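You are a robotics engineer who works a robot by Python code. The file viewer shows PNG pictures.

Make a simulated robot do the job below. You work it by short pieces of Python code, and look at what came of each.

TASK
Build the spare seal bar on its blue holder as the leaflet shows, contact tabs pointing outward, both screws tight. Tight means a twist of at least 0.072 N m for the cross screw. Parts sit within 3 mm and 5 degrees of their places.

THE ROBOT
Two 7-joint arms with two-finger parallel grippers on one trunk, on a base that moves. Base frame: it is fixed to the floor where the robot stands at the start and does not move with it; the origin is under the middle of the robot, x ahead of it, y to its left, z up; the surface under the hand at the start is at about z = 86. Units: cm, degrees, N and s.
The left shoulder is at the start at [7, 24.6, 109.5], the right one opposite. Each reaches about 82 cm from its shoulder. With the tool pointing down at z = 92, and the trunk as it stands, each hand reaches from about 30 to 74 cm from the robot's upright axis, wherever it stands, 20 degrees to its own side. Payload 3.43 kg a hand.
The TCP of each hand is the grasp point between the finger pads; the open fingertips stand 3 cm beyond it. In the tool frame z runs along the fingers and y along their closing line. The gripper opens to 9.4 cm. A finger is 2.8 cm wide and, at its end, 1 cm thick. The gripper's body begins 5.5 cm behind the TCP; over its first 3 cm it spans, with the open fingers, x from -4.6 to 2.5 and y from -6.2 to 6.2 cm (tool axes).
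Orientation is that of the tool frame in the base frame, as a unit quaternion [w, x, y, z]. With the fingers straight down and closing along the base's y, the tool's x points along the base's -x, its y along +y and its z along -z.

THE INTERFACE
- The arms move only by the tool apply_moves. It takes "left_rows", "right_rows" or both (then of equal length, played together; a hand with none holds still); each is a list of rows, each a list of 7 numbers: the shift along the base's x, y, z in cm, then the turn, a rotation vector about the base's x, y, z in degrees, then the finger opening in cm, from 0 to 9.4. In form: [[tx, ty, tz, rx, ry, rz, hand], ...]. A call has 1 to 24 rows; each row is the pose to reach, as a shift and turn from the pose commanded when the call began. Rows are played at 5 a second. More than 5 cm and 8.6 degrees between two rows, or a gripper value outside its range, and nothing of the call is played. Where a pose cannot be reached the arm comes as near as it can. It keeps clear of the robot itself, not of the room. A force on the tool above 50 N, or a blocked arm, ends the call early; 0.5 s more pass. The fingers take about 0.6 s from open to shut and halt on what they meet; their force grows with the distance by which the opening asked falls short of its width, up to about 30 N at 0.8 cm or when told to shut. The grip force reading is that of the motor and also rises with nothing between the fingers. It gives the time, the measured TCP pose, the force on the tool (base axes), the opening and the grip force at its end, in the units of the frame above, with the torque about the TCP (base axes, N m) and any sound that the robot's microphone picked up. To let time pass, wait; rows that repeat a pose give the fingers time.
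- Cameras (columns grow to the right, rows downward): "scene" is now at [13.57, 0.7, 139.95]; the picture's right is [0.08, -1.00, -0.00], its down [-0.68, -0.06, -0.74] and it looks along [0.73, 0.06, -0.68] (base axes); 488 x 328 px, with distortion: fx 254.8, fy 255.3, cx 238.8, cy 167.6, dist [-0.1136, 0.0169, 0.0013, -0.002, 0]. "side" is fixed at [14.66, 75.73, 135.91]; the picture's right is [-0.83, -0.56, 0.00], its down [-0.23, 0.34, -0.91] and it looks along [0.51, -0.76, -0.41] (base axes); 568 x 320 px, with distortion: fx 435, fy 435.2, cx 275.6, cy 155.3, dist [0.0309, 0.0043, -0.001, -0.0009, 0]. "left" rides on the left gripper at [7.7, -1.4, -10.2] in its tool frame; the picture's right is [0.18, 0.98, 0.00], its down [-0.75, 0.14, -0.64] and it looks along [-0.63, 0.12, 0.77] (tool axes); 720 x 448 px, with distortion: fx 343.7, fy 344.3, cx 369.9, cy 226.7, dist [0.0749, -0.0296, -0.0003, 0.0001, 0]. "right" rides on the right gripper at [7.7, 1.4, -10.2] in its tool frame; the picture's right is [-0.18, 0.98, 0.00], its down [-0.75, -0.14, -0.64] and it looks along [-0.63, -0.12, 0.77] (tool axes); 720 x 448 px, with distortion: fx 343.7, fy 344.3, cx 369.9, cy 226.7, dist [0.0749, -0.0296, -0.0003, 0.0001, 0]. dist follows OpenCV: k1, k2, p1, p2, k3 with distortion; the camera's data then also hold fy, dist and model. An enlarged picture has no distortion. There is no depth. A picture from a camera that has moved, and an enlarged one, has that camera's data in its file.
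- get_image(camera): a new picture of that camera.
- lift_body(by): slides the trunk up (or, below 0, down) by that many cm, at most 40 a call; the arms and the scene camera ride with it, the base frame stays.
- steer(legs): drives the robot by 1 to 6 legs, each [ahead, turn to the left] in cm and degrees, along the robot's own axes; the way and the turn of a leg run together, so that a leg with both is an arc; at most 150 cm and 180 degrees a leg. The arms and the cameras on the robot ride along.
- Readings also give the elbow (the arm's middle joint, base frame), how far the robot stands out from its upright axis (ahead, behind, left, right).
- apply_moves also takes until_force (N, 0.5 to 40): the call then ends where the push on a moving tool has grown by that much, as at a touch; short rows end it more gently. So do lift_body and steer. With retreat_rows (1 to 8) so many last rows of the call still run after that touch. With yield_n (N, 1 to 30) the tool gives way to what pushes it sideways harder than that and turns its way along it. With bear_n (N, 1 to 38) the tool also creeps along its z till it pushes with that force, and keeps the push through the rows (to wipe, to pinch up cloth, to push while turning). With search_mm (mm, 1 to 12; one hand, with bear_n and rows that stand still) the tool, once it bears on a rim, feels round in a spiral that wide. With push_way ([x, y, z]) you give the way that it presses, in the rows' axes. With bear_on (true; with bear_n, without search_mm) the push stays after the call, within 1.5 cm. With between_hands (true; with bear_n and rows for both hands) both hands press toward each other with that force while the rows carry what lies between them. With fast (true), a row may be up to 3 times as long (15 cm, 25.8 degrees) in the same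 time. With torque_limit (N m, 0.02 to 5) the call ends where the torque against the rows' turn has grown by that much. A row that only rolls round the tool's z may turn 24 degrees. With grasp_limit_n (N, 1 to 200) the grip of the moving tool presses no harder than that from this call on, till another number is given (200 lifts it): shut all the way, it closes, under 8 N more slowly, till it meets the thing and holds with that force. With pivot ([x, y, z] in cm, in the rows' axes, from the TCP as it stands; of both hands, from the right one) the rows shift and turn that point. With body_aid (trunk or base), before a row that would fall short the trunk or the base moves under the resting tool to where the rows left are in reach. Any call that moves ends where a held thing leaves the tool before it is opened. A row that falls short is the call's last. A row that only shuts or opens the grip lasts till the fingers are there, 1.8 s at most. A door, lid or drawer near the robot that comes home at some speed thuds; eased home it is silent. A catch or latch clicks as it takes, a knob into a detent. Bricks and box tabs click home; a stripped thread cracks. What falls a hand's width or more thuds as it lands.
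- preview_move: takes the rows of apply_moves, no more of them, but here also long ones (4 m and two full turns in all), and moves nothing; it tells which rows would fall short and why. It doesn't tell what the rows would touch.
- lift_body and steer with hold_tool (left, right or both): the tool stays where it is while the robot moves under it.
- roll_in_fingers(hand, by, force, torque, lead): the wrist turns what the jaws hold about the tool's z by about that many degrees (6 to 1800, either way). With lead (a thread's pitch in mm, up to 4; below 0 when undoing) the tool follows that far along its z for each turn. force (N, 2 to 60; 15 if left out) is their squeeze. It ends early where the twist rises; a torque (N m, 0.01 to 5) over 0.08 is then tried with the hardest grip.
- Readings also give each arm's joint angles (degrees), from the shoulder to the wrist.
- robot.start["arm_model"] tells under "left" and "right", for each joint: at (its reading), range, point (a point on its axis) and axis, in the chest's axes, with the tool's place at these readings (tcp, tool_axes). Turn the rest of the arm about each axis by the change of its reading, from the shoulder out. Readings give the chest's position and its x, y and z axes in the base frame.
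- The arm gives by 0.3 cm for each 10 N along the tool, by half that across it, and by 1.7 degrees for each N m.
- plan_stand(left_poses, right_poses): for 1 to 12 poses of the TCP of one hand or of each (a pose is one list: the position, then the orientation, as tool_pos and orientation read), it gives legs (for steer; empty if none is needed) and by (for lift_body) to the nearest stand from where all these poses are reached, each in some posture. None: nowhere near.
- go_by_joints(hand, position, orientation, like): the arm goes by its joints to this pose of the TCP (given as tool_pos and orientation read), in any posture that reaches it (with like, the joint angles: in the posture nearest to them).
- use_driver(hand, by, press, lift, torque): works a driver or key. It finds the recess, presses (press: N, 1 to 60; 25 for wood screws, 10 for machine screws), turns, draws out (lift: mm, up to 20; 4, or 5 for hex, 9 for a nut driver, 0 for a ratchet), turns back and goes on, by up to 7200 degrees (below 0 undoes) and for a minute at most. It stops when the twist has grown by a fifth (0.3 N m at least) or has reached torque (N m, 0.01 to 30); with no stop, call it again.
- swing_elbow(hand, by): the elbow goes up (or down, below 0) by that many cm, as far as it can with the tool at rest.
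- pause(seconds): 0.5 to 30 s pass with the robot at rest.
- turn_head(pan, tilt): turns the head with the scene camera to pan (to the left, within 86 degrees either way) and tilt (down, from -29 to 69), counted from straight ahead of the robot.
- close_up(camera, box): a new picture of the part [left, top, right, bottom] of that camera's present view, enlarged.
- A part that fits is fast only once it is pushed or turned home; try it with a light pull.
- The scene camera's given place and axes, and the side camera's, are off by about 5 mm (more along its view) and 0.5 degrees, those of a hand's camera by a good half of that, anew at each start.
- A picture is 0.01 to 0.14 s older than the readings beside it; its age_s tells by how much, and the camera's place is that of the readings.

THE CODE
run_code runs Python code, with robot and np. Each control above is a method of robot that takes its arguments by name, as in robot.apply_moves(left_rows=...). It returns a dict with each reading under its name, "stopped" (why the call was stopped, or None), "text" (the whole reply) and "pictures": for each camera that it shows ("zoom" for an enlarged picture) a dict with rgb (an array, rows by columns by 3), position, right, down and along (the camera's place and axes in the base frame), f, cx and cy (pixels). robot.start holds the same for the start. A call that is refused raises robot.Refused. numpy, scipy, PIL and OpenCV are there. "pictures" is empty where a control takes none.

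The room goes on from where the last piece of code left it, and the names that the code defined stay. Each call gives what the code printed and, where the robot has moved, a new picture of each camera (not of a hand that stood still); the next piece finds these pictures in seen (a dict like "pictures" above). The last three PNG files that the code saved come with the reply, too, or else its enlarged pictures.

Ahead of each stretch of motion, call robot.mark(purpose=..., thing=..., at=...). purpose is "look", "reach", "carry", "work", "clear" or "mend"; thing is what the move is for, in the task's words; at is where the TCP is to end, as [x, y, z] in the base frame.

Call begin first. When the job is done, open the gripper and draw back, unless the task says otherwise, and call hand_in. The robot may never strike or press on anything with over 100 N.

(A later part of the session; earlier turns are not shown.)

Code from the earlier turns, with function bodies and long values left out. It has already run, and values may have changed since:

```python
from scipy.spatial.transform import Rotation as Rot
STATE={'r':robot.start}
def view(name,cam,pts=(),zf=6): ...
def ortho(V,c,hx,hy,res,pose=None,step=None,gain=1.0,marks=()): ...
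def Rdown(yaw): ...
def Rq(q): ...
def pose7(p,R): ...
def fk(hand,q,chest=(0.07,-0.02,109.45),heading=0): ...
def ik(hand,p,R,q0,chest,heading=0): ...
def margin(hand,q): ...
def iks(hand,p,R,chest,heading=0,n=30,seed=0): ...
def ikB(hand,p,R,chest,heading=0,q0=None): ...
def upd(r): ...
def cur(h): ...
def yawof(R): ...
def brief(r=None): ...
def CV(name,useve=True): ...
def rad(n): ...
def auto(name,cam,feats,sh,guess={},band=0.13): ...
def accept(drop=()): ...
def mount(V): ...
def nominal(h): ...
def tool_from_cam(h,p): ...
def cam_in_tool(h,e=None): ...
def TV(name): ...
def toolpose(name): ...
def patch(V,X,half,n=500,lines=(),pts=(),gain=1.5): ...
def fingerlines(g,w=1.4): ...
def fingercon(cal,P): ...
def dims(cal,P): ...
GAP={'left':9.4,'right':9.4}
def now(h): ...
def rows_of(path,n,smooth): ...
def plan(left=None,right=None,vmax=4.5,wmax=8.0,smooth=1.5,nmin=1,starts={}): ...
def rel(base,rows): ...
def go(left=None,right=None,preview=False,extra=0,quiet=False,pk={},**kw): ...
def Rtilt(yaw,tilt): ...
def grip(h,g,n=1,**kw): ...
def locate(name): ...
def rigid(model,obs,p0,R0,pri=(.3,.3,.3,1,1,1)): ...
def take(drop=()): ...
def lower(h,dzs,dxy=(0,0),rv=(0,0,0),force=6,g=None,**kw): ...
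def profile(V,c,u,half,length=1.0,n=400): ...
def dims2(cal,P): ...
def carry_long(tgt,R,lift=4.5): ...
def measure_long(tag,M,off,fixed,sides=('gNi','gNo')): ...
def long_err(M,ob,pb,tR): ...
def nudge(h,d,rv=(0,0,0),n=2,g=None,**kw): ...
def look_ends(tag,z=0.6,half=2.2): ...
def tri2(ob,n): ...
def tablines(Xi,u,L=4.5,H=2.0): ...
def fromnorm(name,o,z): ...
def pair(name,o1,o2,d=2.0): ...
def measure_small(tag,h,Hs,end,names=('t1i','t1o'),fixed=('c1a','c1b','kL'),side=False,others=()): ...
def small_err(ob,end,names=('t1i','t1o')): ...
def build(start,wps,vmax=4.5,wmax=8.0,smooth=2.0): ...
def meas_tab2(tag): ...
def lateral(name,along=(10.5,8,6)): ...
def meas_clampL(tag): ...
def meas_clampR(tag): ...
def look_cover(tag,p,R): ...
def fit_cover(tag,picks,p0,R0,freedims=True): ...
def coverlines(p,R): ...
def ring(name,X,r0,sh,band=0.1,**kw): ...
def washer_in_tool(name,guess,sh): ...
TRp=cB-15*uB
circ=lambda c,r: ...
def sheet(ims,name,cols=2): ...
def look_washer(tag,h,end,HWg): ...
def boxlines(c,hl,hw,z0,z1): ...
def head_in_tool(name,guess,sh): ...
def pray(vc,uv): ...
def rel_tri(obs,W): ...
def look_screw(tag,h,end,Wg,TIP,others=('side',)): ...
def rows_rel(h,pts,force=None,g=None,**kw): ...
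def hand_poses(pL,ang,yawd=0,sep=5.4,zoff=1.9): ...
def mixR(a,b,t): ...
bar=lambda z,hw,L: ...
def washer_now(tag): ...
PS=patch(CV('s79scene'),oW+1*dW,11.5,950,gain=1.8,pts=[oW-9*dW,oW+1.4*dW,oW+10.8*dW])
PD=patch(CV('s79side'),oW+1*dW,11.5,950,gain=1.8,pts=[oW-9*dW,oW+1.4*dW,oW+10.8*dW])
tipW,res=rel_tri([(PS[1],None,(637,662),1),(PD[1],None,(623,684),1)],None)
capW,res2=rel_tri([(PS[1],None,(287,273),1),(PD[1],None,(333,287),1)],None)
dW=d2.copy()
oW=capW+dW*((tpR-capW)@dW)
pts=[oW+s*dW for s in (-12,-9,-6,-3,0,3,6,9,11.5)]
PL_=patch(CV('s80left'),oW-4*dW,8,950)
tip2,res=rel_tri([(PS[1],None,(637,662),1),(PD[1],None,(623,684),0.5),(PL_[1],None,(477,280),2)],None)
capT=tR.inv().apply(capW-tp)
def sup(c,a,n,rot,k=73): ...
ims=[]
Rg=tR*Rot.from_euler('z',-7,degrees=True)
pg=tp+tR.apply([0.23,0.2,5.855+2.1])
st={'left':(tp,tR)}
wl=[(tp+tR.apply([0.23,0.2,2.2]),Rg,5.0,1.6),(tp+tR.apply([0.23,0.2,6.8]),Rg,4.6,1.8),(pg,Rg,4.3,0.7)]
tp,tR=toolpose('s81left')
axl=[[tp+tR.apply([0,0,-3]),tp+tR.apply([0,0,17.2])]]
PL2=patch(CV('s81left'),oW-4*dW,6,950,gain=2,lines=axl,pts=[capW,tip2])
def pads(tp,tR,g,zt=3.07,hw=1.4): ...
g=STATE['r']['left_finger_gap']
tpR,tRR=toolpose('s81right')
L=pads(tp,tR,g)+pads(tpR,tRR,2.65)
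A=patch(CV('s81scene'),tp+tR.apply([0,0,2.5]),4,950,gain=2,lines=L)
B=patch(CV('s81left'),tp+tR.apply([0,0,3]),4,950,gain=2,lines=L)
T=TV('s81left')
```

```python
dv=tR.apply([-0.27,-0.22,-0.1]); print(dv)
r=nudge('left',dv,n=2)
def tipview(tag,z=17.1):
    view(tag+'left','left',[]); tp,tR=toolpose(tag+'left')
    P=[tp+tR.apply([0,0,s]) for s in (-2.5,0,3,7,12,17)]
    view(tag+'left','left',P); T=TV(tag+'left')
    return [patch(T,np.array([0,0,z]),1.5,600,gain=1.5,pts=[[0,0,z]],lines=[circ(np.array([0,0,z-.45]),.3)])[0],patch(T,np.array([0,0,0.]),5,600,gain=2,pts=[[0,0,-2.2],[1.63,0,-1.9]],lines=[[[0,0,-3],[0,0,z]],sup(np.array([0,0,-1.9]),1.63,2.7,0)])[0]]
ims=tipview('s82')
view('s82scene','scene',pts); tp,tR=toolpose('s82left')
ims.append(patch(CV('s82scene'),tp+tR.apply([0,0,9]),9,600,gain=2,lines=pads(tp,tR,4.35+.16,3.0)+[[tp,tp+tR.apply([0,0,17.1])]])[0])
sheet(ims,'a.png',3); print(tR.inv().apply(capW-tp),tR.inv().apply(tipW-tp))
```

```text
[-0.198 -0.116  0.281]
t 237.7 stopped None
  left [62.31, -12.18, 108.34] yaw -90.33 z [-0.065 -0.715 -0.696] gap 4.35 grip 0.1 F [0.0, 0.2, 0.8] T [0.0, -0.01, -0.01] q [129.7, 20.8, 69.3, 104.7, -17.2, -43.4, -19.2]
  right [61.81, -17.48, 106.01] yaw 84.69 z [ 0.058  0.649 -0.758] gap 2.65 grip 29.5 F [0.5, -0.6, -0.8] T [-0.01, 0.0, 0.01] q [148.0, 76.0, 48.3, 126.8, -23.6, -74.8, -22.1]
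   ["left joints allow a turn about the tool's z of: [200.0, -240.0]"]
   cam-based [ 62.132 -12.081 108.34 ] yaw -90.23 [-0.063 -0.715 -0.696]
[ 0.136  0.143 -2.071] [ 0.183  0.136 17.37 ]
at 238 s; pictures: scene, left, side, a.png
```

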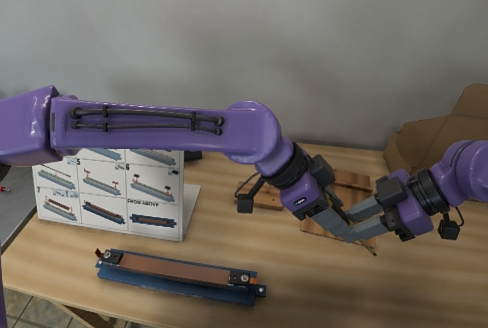

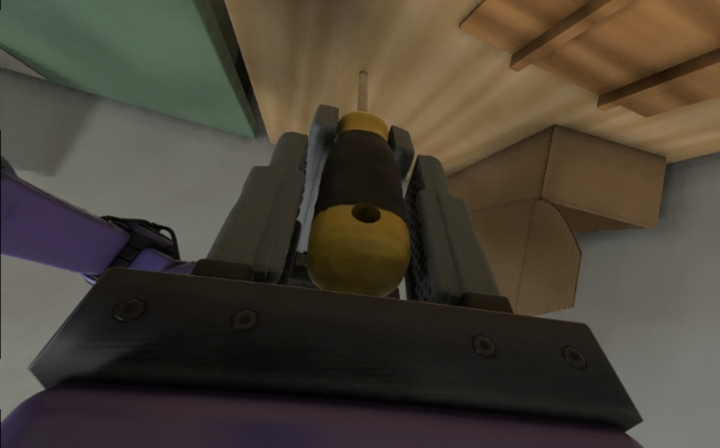

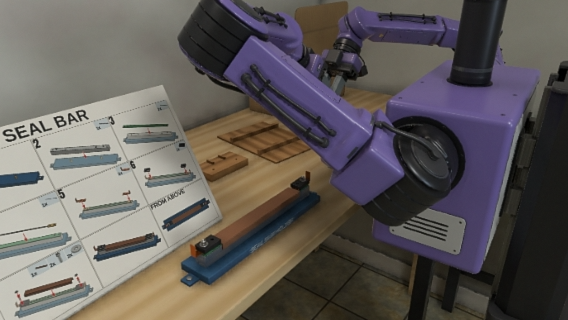

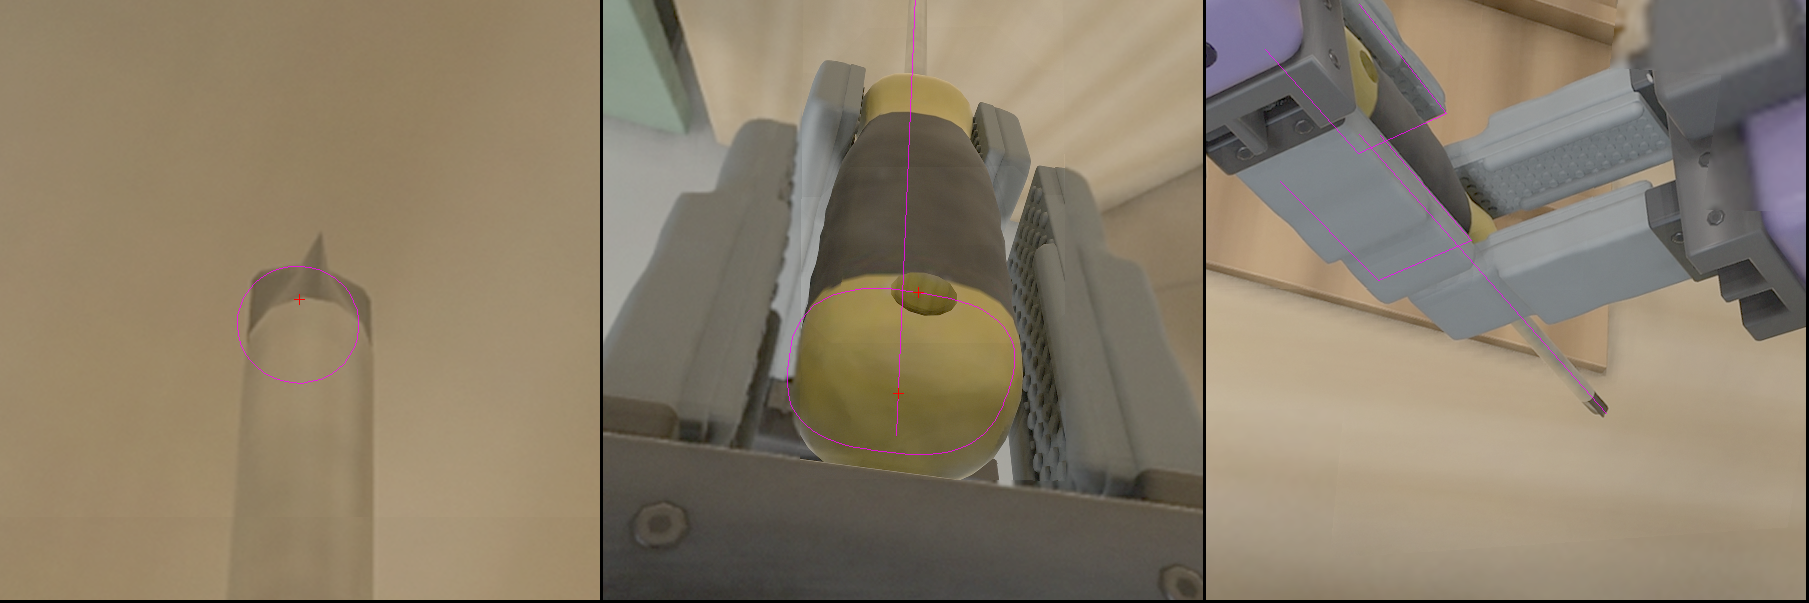

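```python
HAND_L=toolpose('s82left'); HAND_R=now('right')
r=grip('left',0,grasp_limit_n=200)
ims=tipview('s83'); sheet(ims,'a.png',3)
```

```text
t 238.7 stopped None
  left [62.31, -12.14, 108.32] yaw -90.15 z [-0.062 -0.714 -0.697] gap 3.17 grip 29.2 F [2.1, 0.9, -0.3] T [-0.01, 0.0, 0.03] q [129.9, 20.9, 69.2, 104.8, -17.2, -43.2, -19.1]
  right [61.78, -17.5, 106.03] yaw 85.00 z [ 0.056  0.652 -0.756] gap 2.65 grip 30.0 F [-2.3, -1.5, -0.8] T [0.13, -0.05, 0.08] q [148.0, 76.1, 48.3, 126.9, -23.5, -74.9, -22.2]
   ["left joints allow a turn about the tool's z of: [200.0, -240.0]"]
at 239 s; pictures: scene, left, side, a.png
```

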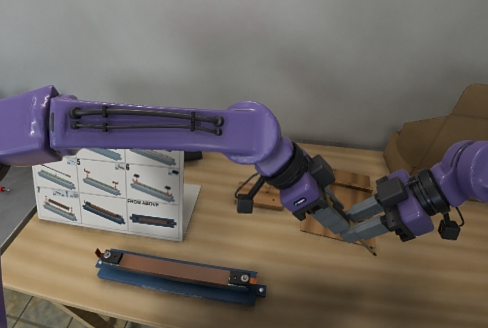

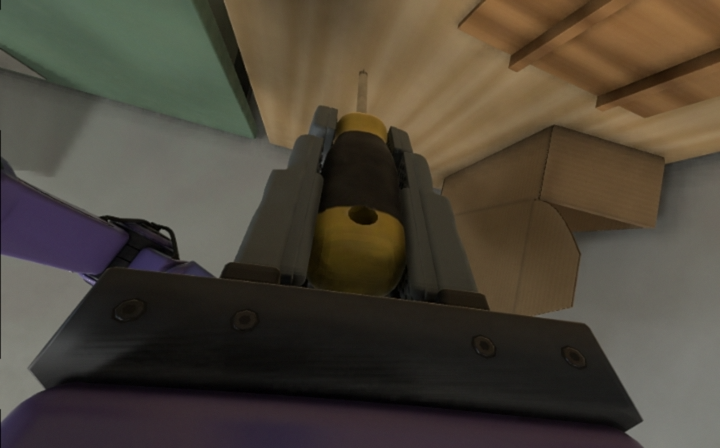

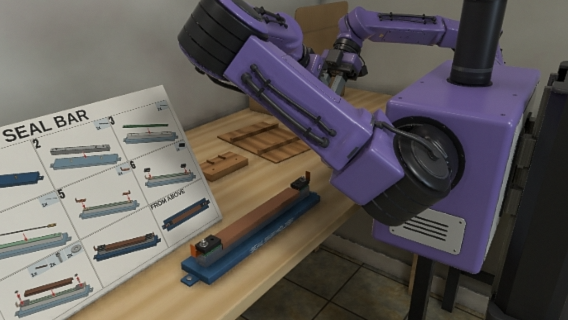

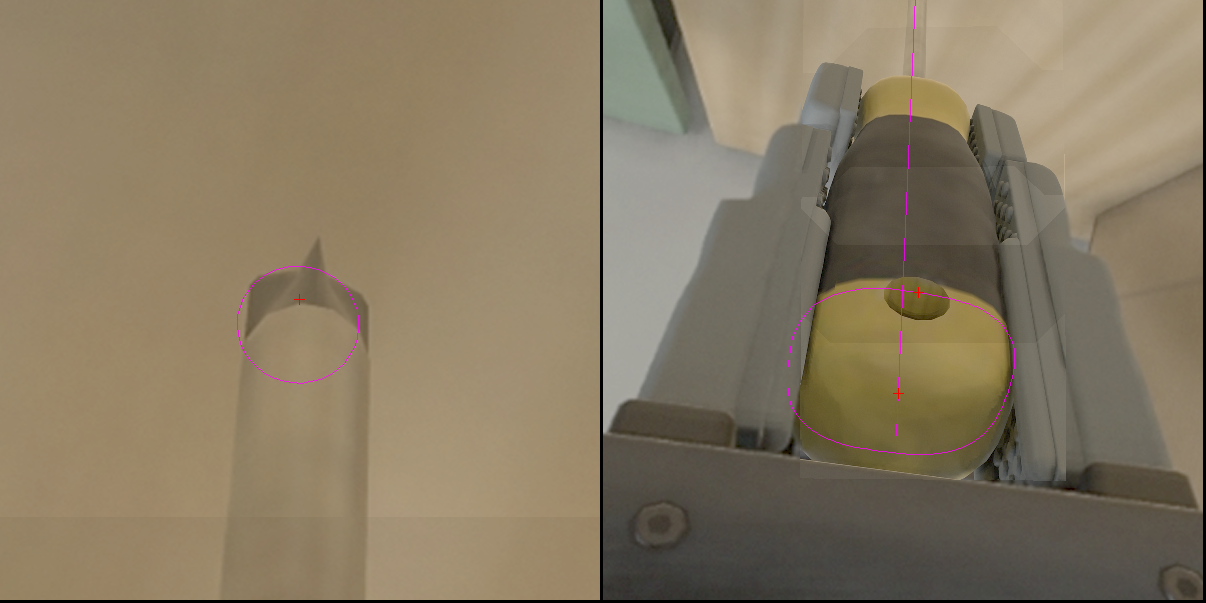

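```python
pr0,Rr0=now('right'); pl0,Rl0=now('left')
robot.mark(purpose='clear',thing='screwdriver',at=[float(x) for x in pr0+Rr0.apply([0,0,-9])])
r=upd(robot.apply_moves(right_rows=[[0,0,0,0,0,0,4.8]])); GAP['right']=4.8
TIPD=np.array([0.1,0.0,17.3])
RV=Rdown(-92)
HR=TRp+[0,0,2.23]
tgt=HR+[0,0,1.3]-RV.apply(TIPD)
robot.mark(purpose='carry',thing='screwdriver',at=[float(x) for x in tgt])
wr=[(pr0+Rr0.apply([0,0,-4]),Rr0,4.8,1.6),(pr0+Rr0.apply([0,0,-9]),Rr0,5.0,2.0),(pr0+Rr0.apply([0,0,-9]),Rr0,5.0,2.0,7)]
wl=[(pl0,Rl0,0,None,2),(pl0+[-1.5,6,3.8],mixR(Rl0,RV,.45),0,2.4),(tgt+[0.2,-0.5,1.6],RV,0,2.4),(tgt,RV,0,0.7)]
st,rows=go(left=wl,right=wr,preview=True)
for a_,b_ in zip(rows['left'],rows['right']): print((a_[0]+a_[1].apply(TIPD)).round(1),b_[0].round(1))
```

```text
14 rows: every row is in reach
[ 60.9 -24.4  96.1] [ 61.8 -17.9 106.4]
[ 61.  -24.3  96. ] [ 61.7 -18.8 107.5]
[ 61.  -23.8  96. ] [ 61.6 -19.8 108.6]
[ 60.7 -21.6  95.9] [ 61.5 -20.9 110. ]
[ 60.4 -18.6  95.9] [ 61.4 -22.2 111.4]
[ 60.1 -15.4  96. ] [ 61.3 -23.1 112.5]
[ 59.6 -12.   95.9] [ 61.3 -23.4 112.8]
[58.9 -8.3 95.4] [ 61.3 -23.4 112.8]
[58.3 -4.6 95.1] [ 61.3 -23.4 112.8]
[57.6 -1.  95. ] [ 61.3 -23.4 112.8]
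[57.3  0.8 94.7] [ 61.3 -23.4 112.8]
[57.2  1.  94.1] [ 61.3 -23.4 112.8]
[57.2  1.2 93.6] [ 61.3 -23.4 112.8]
[57.1  1.3 93.4] [ 61.3 -23.4 112.8]
at 239 s; pictures: scene, right, side
```

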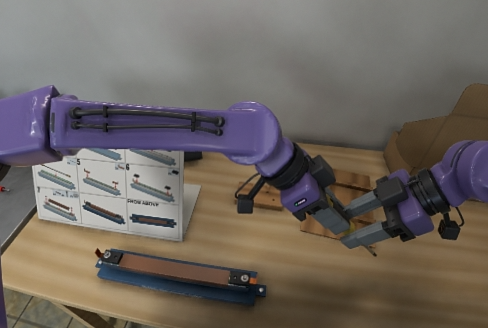

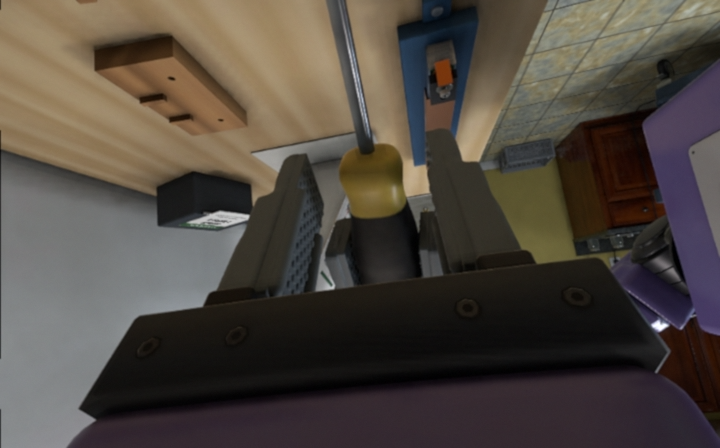

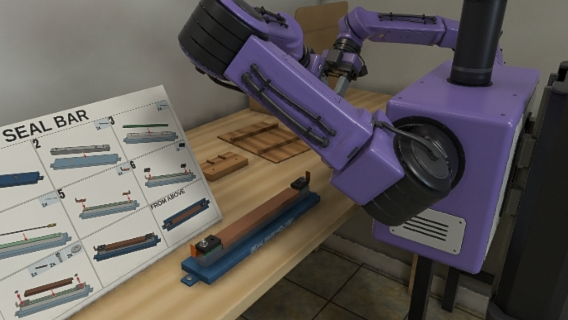

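```python
r=go(left=wl,right=wr)
print(r['left_elbow'],r['chest position'])
def look_tip(tag,Hc,cams=('left','right','side','scene'),half=2.0,n=640):
    out=[];vcs={}
    for c in cams:
        view(tag+c,c,[Hc+[0,0,.6],Hc+[0,0,-.5],Hc+[0,0,1.8]])
        tp,tR=toolpose(tag+'left')
        im,vc=patch(CV(tag+c),Hc+[0,0,.5],half,n,gain=1.8,pts=[Hc,tp+tR.apply(TIPD)]); out.append(im); vcs[c]=vc
    sheet(out,'a.png',2); return vcs
vcs=look_tip('s84',HR,n=900)
```

```text
t 242.5 stopped None
  left [57.4, 0.97, 110.94] yaw -92.27 z [ 0.  0. -1.] gap 3.14 grip 29.8 F [0.2, -0.4, -0.6] T [-0.01, 0.01, 0.02] q [154.6, 17.7, 62.2, 107.3, -3.6, -92.7, 1.8]
  right [61.27, -23.3, 112.7] yaw 84.82 z [ 0.059  0.65  -0.757] gap 4.96 grip 0.1 F [0.6, 0.3, -0.9] T [0.02, 0.0, -0.02] q [152.9, 81.3, 54.7, 118.9, -11.5, -95.9, -14.7]
   ["left joints allow a turn about the tool's z of: [250.0, -180.0]", "right joints allow a turn about the tool's z of: [190.0, -160.0]"]
   left 14 rows; at [ 57.278   1.163 110.927] yaw -92.11 miss [ 0.141 -0.003  0.206] [-0.002  0.16  -0.112]
   right 14 rows; at [ 61.238 -23.296 112.683] yaw 84.57 miss [-0.059  0.087 -0.134] [-0.127  0.021 -0.25 ]
[42.77, 30.9, 134.87] [22.3, 0.01, 109.69]
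at 243 s; pictures: scene, right, left, side, a.png
```

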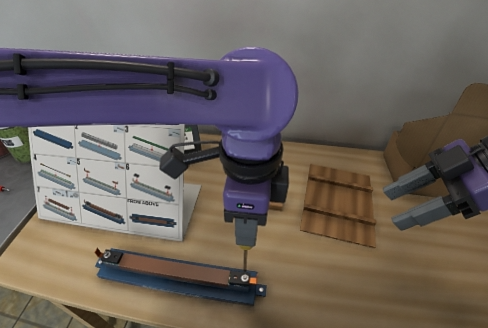

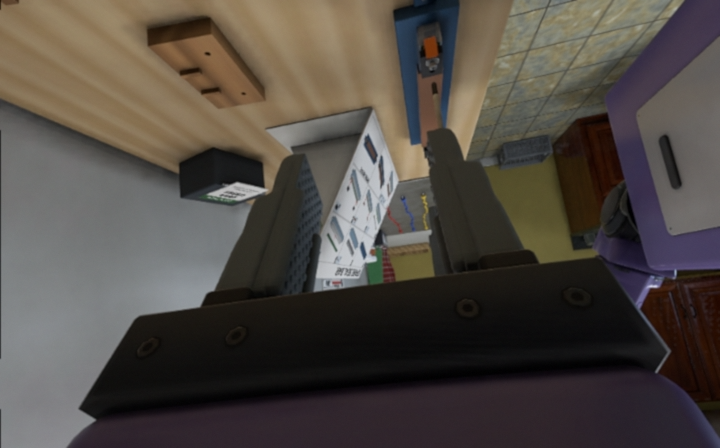

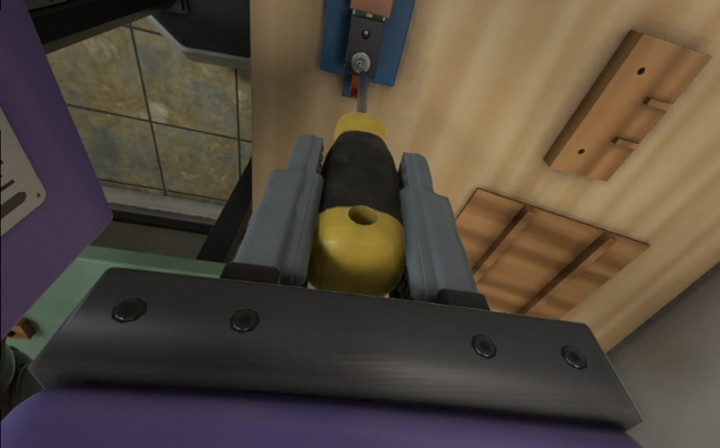

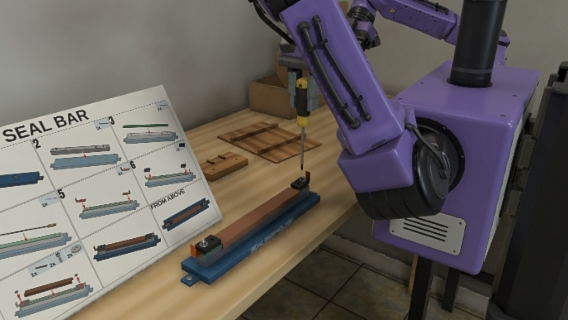

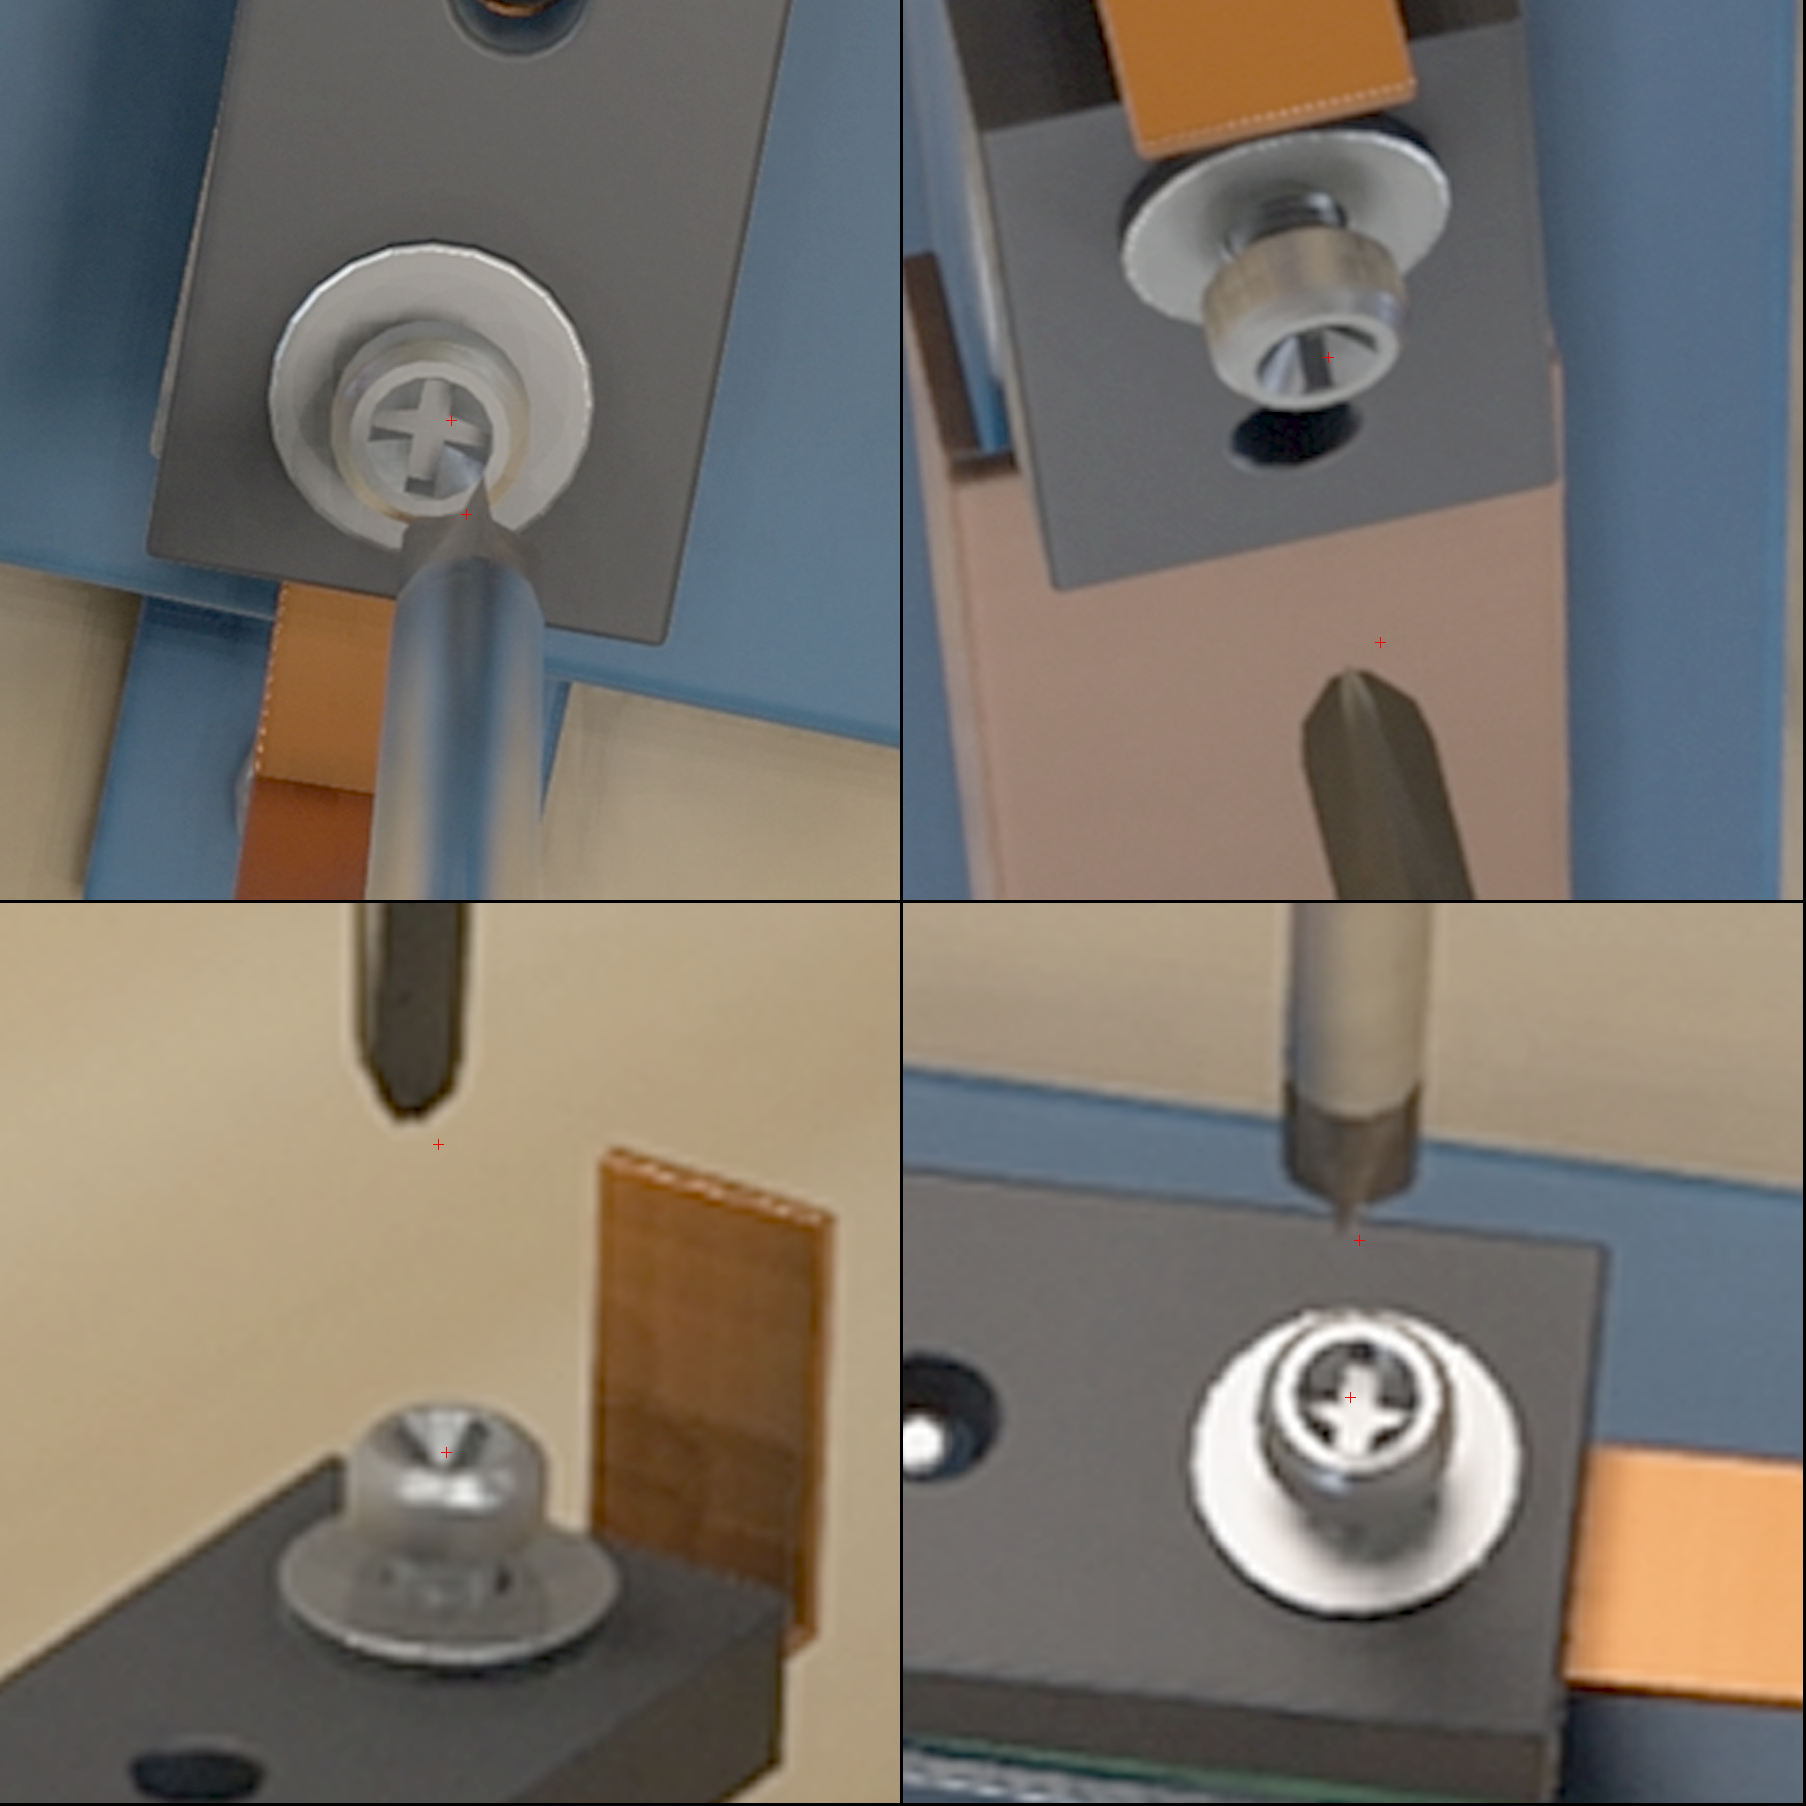

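```python
tipX,res=rel_tri([(vcs['right'],(417,363),(451,676),1),(vcs['side'],(446,537),(409,210),1),(vcs['scene'],(455,490),(446,300),.7),(vcs['left'],(428,438),(473,515),.7)],HR)
print(tipX-HR,res)
tp,tR=toolpose('s84left')
# tool-frame tip: shift the left camera so that the head's ray passes through HR
d_=pray(vcs['left'],(428,438)); c_=vcs['left']['position']; shift=(HR-d_*((HR-c_)@d_))-c_; print(shift)
print('tip in tool',tR.inv().apply(tipX-(tp+shift)), tR.as_matrix()[:,2])
```

```text
[0.203 0.09  1.584] [0.01617342506332485, 0.020897212143546135, 0.002378363392797118, 0.030350175420348867]
[ 0.094  0.091 -0.023]
tip in tool [ 0.103  0.015 17.198] [-0.003 -0.    -1.   ]
at 243 s; pictures: none, as the robot has not moved
```

```python
TIPD=np.array([0.10,0.015,17.2])
r=rows_rel('left',[(-0.15,-0.07,-0.5),(-0.2,-0.09,-0.85),(-0.2,-0.09,-1.0)])
vcs=look_tip('s85',HR,n=700,half=1.5)
```

```text
t 243.5 stopped None
  left [57.2, 1.19, 110.08] yaw -92.27 z [ 0.  0. -1.] gap 3.14 grip 29.2 F [0.5, 0.6, -1.4] T [0.0, 0.03, 0.0] q [154.2, 17.6, 62.0, 108.6, -4.8, -90.9, 1.6]
  right [61.28, -23.3, 112.7] yaw 84.82 z [ 0.059  0.65  -0.757] gap 4.96 grip 0.1 F [-1.5, -0.1, -0.2] T [0.01, 0.03, 0.04] q [152.9, 81.3, 54.7, 118.9, -11.5, -95.9, -14.7]
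   ["left joints allow a turn about the tool's z of: [250.0, -190.0]"]
   cam-based [ 57.21    1.081 109.948] yaw -92.13 [-0.002 -0.    -1.   ]
at 244 s; pictures: scene, left, side, a.png
```

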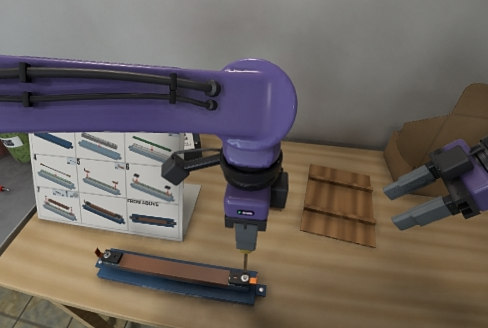

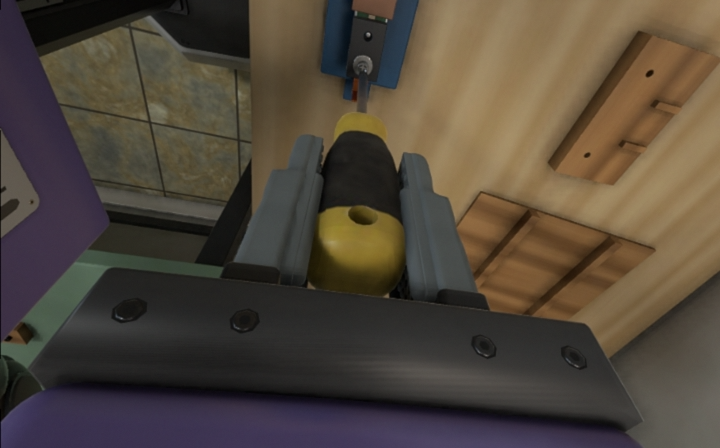

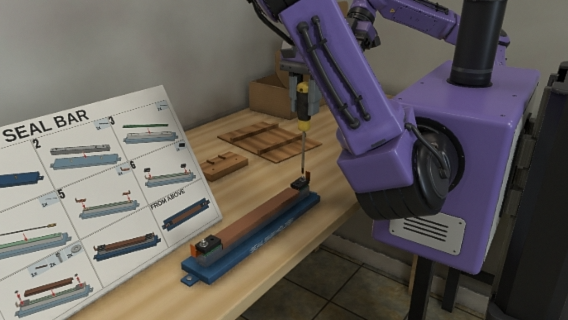

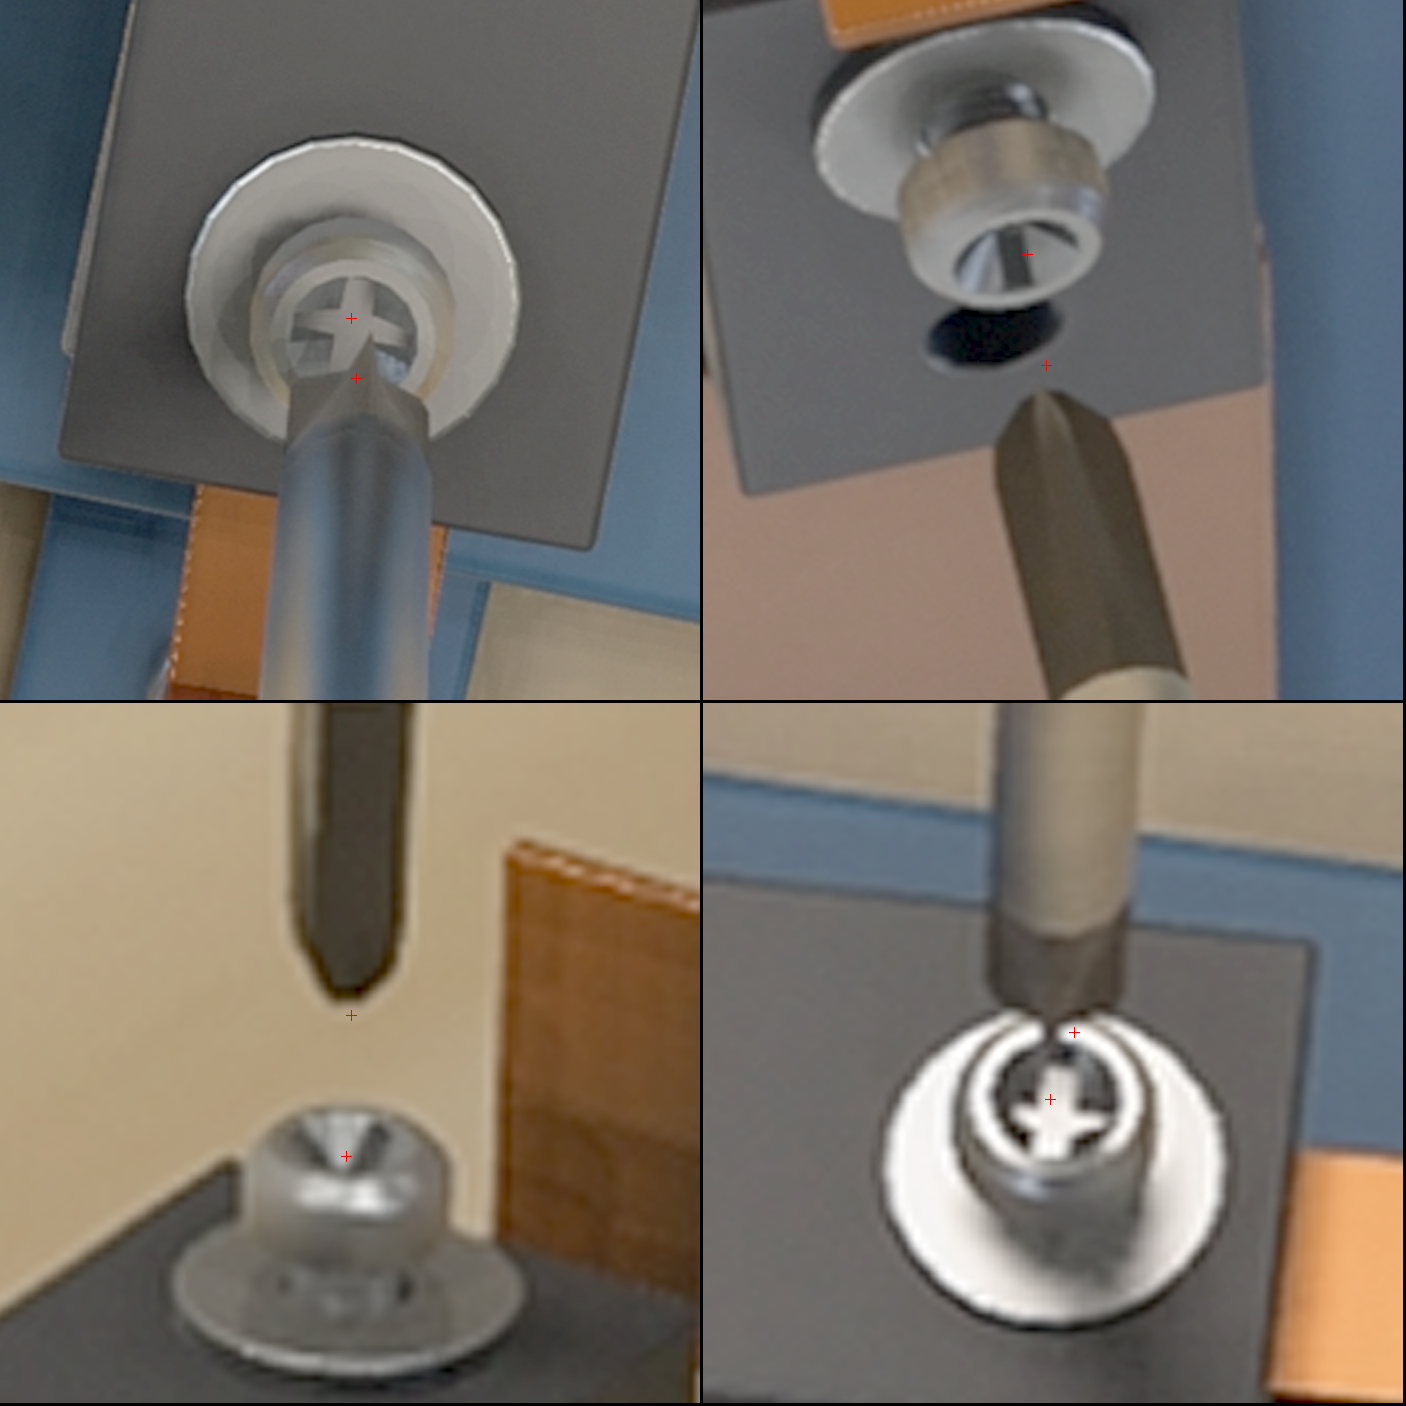

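```python
robot.mark(purpose='work',thing='screw',at=[57.15,1.2,108.8])
r=upd(robot.use_driver(hand='left',by=2200,press=10,lift=4,torque=0.15)); brief(); print(r['text'])
vcs=look_tip('s86',HR-[0,0,.2],n=700,half=1.8)
```

```text
t 302.1 stopped None
  left [57.35, 1.2, 109.51] yaw 59.18 z [ 0.005  0.007 -1.   ] gap 3.14 grip 30.2 F [-0.6, 0.2, -0.9] T [-0.01, 0.02, 0.0] q [100.5, 20.5, 112.3, 109.4, -14.2, -144.1, -149.6]
  right [61.24, -23.29, 112.73] yaw 84.82 z [ 0.059  0.65  -0.757] gap 4.96 grip 0.0 F [0.8, 0.3, -0.2] T [-0.04, 0.01, 0.02] q [153.0, 81.3, 54.7, 119.0, -11.4, -96.0, -14.6]
   ['turned: 481.0']
time: 302.1
left_tool_pos: [57.35, 1.2, 109.51]
left_orientation: [0.004, -0.494, 0.87, 0.002]
left_contact_force: [-0.6, 0.2, -0.9]
left_torque: [-0.01, 0.02, 0.0]
left_finger_gap: 3.14
left_finger_force: 30.2
left_joint angles: [100.5, 20.5, 112.3, 109.4, -14.2, -144.1, -149.6]
left_elbow: [56.69, 32.23, 115.99]
right_tool_pos: [61.24, -23.29, 112.73]
right_orientation: [0.257, -0.632, 0.692, 0.235]
right_contact_force: [0.8, 0.3, -0.2]
right_torque: [-0.04, 0.01, 0.02]
right_finger_gap: 4.96
right_finger_force: 0.0
right_joint angles: [153.0, 81.3, 54.7, 119.0, -11.4, -96.0, -14.6]
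right_elbow: [34.18, -52.91, 115.22]
trunk travel left (down, up): [-67.8, 16.2]
robot x, y, heading: [22.28, 0.09, -0.1]
stands out: [43.5, 27.2, 38.8, 59.9]
chest position: [22.3, 0.03, 109.69]
chest axes: [[1.0, 0.0013, -0.0002], [-0.0013, 1.0, 0.0], [0.0002, 0.0, 1.0]]
head pan, tilt: [4.7, 42.6]
turned: 481.0
at 302 s; pictures: scene, left, side, a.png
```

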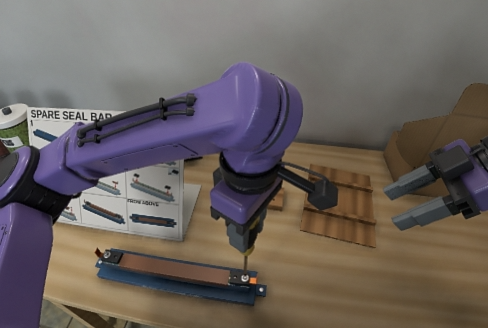

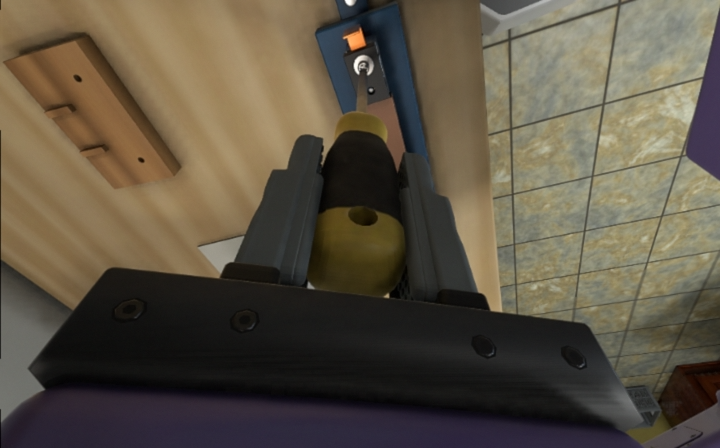

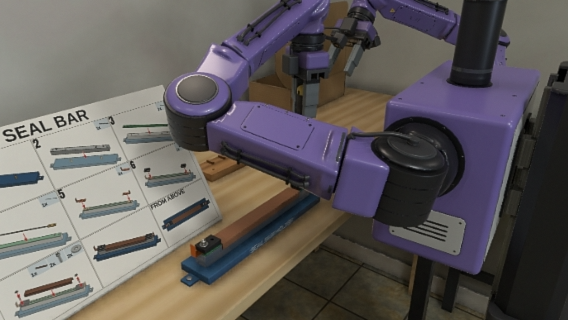

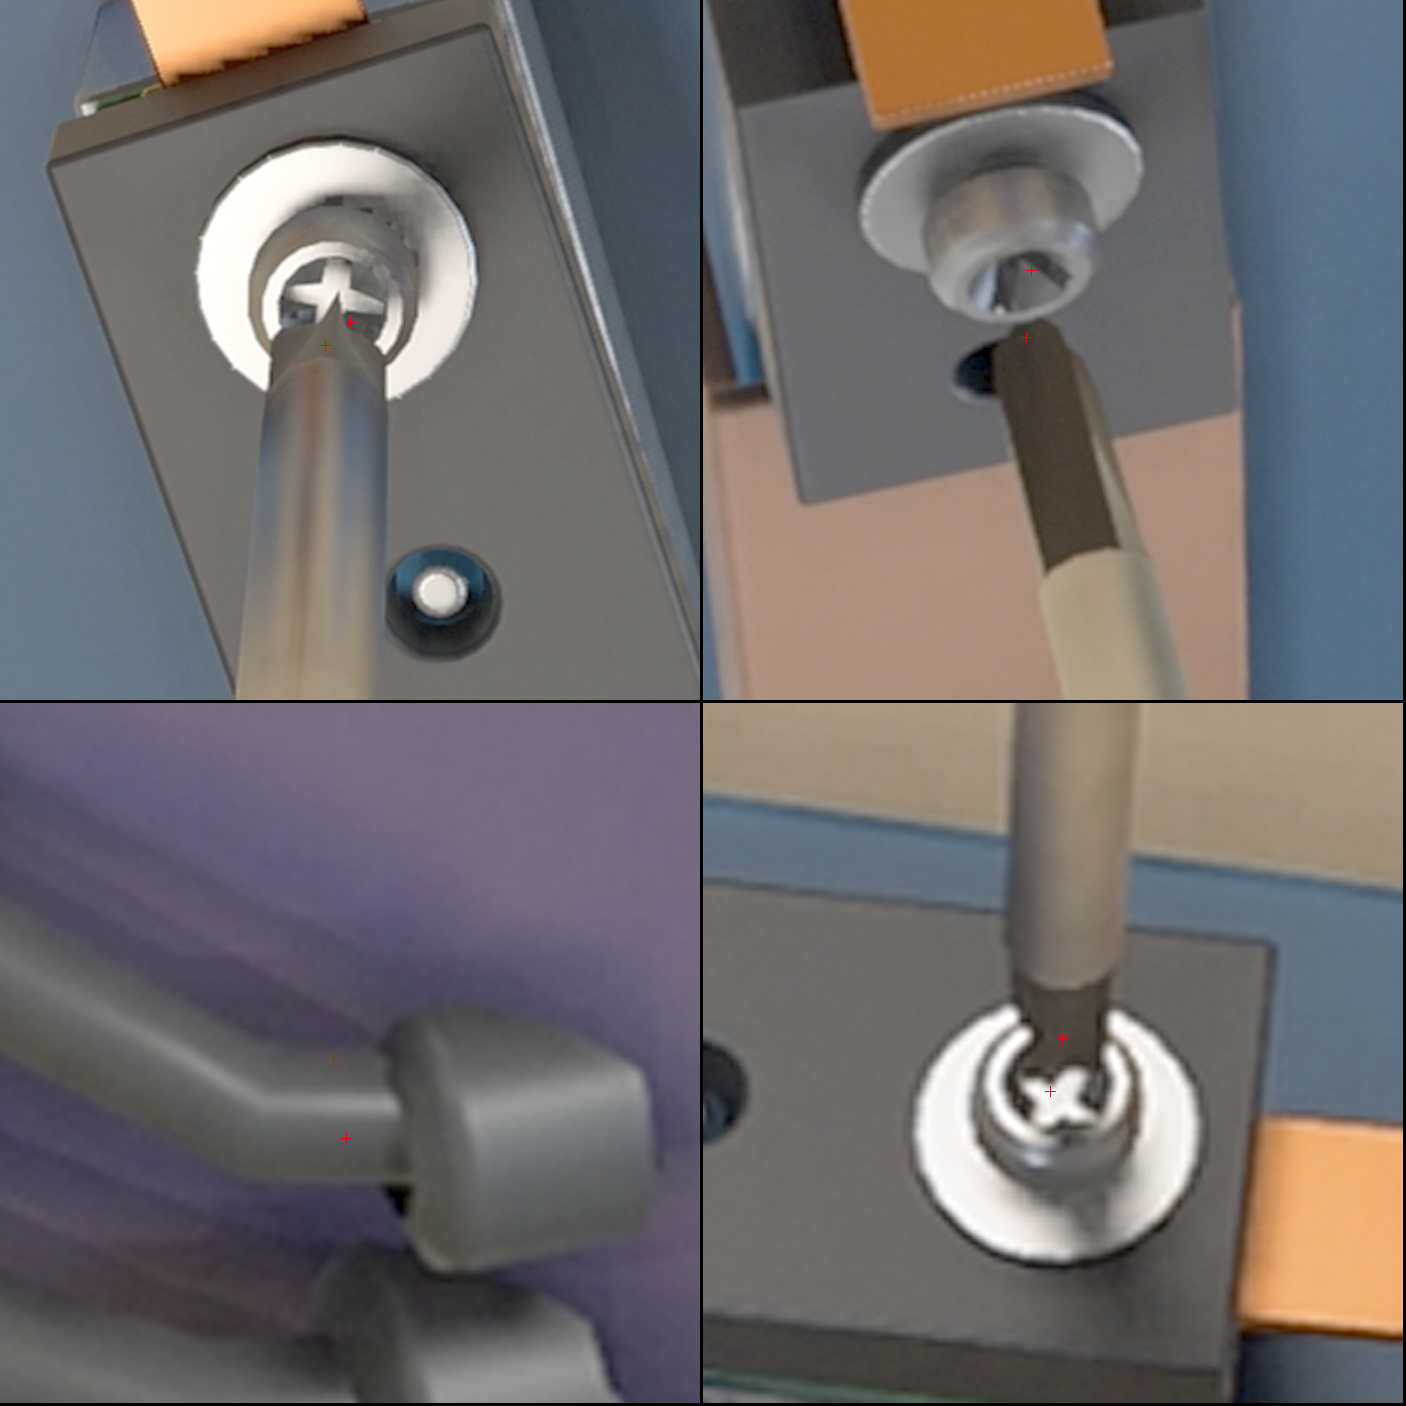

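```python
r=upd(robot.use_driver(hand='left',by=1500,press=10,lift=4,torque=0.15)); brief()
vcs=look_tip('s87',HR-[0,0,.25],n=700,half=1.8)
```

```text
t 346.4 stopped the twist has grown
  left [57.21, 1.17, 108.92] yaw -30.60 z [ 0.018 -0.017 -1.   ] gap 3.14 grip 29.2 F [1.1, 0.6, 1.7] T [0.02, -0.08, -0.15] q [152.9, 19.0, 62.4, 111.0, -8.8, -87.7, 63.8]
  right [61.29, -23.26, 112.62] yaw 84.82 z [ 0.059  0.65  -0.757] gap 4.96 grip 0.0 F [-0.1, -0.9, 0.0] T [0.0, -0.04, 0.01] q [153.0, 81.3, 54.7, 118.9, -11.3, -96.0, -14.6]
   ['turned: 817.0', 'stopped: the twist has grown']
at 347 s; pictures: scene, left, side, a.png
```

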